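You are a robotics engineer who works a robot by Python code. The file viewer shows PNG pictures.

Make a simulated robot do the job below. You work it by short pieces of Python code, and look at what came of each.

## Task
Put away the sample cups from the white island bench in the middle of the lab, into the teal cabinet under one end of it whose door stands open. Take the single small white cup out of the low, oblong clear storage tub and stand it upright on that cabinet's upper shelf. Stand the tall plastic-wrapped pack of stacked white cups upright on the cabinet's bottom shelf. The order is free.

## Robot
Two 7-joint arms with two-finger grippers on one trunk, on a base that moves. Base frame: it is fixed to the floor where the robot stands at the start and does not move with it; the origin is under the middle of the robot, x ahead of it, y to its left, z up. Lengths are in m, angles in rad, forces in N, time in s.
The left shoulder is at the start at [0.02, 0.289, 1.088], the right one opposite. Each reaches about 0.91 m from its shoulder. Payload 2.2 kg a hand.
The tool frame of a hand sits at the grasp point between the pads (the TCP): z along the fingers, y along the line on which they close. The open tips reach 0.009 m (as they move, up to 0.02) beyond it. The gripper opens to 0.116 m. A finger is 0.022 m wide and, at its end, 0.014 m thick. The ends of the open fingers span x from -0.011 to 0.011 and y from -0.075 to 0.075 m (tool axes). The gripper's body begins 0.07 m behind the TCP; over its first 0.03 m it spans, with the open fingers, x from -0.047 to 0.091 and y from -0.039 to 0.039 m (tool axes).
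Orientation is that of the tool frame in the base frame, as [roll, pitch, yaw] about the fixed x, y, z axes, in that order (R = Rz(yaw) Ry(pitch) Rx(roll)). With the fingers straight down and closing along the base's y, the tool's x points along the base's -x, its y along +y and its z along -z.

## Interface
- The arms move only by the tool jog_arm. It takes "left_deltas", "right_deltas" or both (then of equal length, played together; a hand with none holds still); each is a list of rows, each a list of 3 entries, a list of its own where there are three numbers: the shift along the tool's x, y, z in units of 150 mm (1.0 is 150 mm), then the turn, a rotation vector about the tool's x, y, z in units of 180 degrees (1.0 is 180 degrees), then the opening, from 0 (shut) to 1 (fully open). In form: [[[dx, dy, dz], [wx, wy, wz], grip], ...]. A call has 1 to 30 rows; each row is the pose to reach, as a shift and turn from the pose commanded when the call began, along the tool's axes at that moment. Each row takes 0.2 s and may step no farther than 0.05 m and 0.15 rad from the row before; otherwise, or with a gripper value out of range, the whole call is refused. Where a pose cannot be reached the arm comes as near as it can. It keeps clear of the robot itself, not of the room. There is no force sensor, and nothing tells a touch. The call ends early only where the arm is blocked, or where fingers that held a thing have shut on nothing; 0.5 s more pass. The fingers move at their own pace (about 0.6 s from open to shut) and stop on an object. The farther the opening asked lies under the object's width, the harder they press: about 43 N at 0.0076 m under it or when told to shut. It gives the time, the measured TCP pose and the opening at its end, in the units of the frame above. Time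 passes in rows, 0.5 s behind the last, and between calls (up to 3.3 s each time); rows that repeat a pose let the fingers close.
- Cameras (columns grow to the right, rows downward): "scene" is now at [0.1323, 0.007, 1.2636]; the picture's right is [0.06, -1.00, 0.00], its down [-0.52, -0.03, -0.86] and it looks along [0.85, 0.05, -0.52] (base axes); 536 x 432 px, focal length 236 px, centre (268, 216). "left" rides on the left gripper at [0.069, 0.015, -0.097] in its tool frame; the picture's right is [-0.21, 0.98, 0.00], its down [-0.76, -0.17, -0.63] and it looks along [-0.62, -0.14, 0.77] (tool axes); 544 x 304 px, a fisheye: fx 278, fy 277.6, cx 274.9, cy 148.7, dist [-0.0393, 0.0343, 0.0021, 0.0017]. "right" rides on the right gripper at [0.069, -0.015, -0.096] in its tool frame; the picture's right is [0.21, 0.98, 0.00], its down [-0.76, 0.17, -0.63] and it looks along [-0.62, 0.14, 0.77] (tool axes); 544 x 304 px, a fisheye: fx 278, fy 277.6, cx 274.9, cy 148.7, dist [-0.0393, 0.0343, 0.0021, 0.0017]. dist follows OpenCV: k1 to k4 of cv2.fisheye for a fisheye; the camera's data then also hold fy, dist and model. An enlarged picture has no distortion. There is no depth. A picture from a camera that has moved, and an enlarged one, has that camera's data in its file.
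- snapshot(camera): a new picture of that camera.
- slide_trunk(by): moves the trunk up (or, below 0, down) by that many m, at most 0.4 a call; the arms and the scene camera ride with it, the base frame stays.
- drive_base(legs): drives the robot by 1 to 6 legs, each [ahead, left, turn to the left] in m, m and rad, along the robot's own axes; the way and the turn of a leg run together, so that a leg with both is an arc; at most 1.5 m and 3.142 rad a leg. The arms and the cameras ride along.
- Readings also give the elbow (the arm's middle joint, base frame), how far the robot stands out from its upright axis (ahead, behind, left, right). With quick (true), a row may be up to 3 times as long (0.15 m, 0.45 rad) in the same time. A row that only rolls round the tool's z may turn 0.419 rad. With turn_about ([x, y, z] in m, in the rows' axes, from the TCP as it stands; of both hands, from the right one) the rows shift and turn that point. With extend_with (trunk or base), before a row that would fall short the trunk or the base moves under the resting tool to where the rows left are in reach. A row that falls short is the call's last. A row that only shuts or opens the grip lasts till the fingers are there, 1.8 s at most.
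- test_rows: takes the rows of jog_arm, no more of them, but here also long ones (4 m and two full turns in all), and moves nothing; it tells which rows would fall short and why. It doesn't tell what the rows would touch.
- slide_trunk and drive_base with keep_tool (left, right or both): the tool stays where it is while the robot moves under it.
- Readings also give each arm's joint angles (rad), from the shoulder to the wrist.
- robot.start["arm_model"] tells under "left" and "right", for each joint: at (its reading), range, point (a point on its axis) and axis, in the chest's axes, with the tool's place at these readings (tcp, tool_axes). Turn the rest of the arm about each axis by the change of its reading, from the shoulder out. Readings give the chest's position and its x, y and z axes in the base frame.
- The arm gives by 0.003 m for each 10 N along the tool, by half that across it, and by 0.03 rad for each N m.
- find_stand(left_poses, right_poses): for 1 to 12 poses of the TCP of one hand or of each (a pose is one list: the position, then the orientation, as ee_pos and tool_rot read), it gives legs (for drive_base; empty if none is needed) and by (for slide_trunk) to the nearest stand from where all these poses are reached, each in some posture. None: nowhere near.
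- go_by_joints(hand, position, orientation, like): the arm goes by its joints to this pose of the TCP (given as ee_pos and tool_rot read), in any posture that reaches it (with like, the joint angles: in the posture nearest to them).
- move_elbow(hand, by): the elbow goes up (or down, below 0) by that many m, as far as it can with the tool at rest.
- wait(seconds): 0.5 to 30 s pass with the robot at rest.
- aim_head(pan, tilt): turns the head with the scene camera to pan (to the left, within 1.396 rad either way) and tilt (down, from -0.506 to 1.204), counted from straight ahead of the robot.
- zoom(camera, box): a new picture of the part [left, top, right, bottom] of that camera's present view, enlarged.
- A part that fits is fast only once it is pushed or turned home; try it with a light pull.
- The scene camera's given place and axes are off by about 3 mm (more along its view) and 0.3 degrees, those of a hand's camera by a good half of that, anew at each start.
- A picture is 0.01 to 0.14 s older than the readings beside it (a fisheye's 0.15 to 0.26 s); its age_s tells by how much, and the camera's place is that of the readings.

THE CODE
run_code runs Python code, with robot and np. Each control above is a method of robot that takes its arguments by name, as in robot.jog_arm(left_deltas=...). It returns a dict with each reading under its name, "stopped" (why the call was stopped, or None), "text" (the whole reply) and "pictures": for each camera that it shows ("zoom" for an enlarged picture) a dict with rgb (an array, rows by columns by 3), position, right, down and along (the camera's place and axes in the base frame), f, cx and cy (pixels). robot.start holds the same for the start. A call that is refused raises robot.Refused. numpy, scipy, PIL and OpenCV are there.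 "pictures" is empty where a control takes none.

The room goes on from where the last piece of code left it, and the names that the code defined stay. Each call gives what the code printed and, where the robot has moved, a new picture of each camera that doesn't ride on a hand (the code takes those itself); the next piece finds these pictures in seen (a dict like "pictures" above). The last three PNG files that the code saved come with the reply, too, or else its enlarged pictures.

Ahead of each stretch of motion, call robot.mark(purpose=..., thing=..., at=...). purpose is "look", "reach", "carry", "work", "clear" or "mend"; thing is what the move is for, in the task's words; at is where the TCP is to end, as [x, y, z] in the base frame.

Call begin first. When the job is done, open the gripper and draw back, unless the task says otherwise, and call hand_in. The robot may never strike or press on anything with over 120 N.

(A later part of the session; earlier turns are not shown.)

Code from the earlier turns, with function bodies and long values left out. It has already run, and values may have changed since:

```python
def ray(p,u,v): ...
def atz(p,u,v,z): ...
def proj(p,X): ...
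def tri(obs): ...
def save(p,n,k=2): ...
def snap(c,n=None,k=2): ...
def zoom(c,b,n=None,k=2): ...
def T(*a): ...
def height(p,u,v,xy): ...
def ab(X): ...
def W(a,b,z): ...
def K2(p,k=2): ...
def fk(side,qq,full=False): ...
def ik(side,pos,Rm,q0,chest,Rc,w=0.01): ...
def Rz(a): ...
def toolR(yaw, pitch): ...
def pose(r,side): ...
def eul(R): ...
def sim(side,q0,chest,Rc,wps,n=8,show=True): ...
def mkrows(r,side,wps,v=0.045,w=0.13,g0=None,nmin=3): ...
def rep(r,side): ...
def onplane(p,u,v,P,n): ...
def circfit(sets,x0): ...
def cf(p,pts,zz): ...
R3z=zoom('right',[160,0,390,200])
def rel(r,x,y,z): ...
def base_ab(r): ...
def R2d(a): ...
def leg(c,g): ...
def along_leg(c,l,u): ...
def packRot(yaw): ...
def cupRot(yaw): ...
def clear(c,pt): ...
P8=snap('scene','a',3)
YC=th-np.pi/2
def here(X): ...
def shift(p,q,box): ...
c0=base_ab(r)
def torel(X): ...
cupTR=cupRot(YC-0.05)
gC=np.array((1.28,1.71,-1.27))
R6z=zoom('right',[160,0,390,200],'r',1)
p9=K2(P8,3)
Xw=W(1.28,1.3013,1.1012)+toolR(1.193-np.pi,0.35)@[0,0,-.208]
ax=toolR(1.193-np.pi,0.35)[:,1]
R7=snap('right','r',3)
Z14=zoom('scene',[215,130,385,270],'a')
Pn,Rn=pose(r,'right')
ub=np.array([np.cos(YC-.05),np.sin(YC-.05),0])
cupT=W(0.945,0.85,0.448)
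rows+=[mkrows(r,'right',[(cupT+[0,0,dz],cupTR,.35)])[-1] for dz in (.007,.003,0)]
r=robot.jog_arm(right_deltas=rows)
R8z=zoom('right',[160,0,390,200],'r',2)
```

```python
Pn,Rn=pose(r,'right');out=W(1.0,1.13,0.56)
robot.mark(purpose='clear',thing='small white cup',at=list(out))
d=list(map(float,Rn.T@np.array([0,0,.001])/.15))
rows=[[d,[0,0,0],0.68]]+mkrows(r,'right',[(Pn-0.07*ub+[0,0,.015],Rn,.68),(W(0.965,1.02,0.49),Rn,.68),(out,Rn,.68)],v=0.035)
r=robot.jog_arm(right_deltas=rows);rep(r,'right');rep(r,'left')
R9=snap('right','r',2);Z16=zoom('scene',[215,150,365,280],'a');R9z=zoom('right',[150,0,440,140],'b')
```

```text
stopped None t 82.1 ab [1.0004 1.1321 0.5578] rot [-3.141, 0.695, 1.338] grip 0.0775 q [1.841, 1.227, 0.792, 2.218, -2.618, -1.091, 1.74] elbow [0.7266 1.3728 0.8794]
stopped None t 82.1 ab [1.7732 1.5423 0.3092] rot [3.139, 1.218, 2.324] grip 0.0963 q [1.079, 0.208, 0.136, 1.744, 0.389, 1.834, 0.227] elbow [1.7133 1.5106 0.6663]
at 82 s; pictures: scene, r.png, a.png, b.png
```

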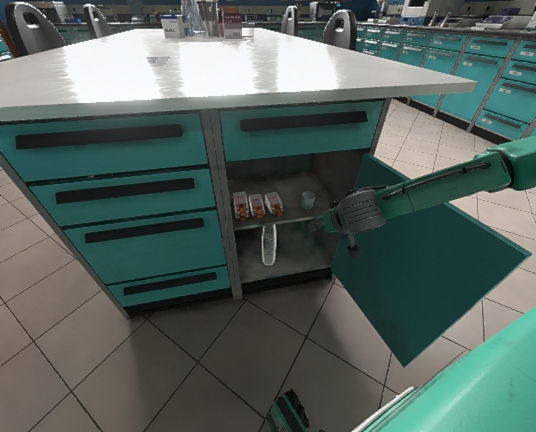

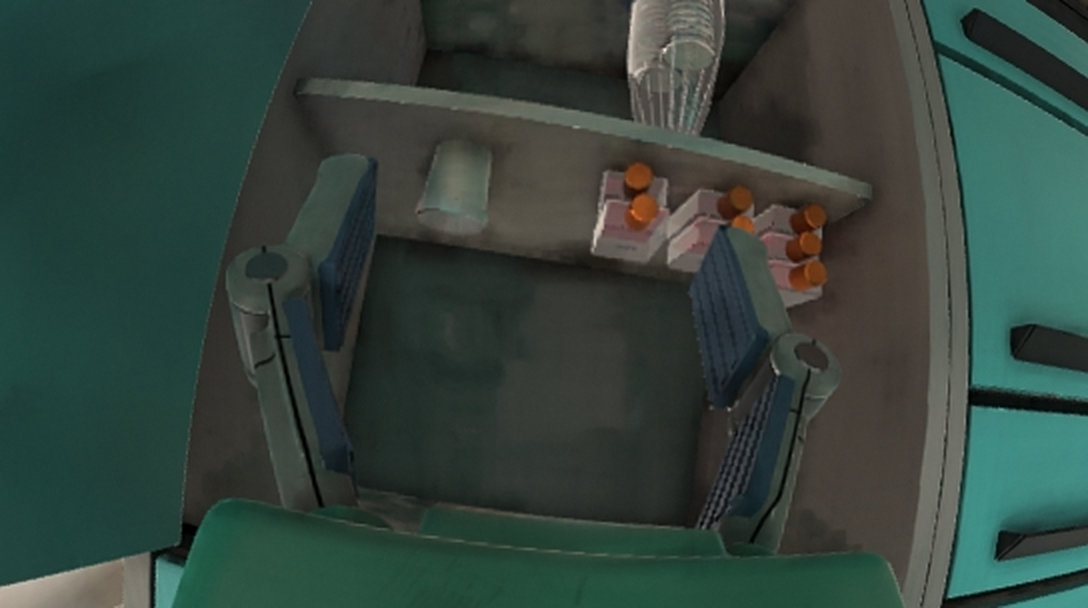

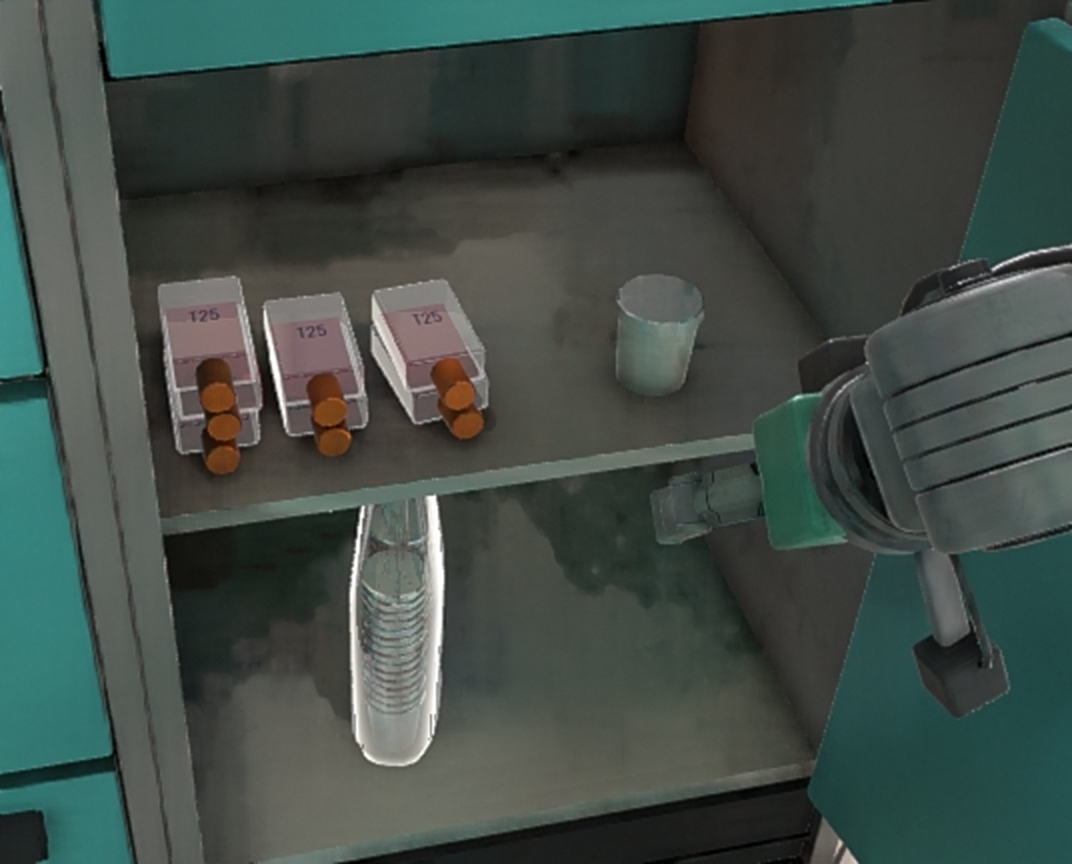

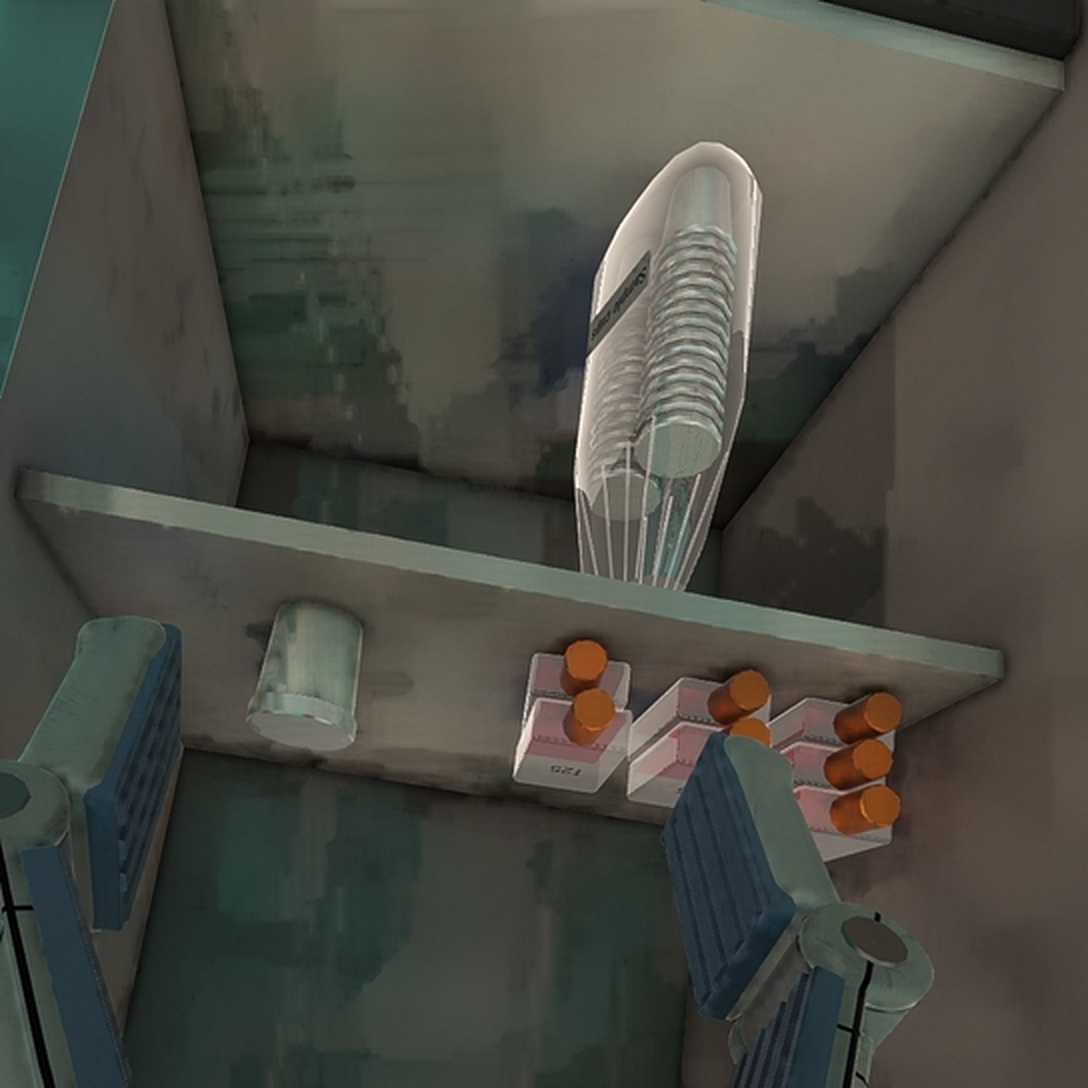

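Request:
hand_in()

```text
Handed in.
```

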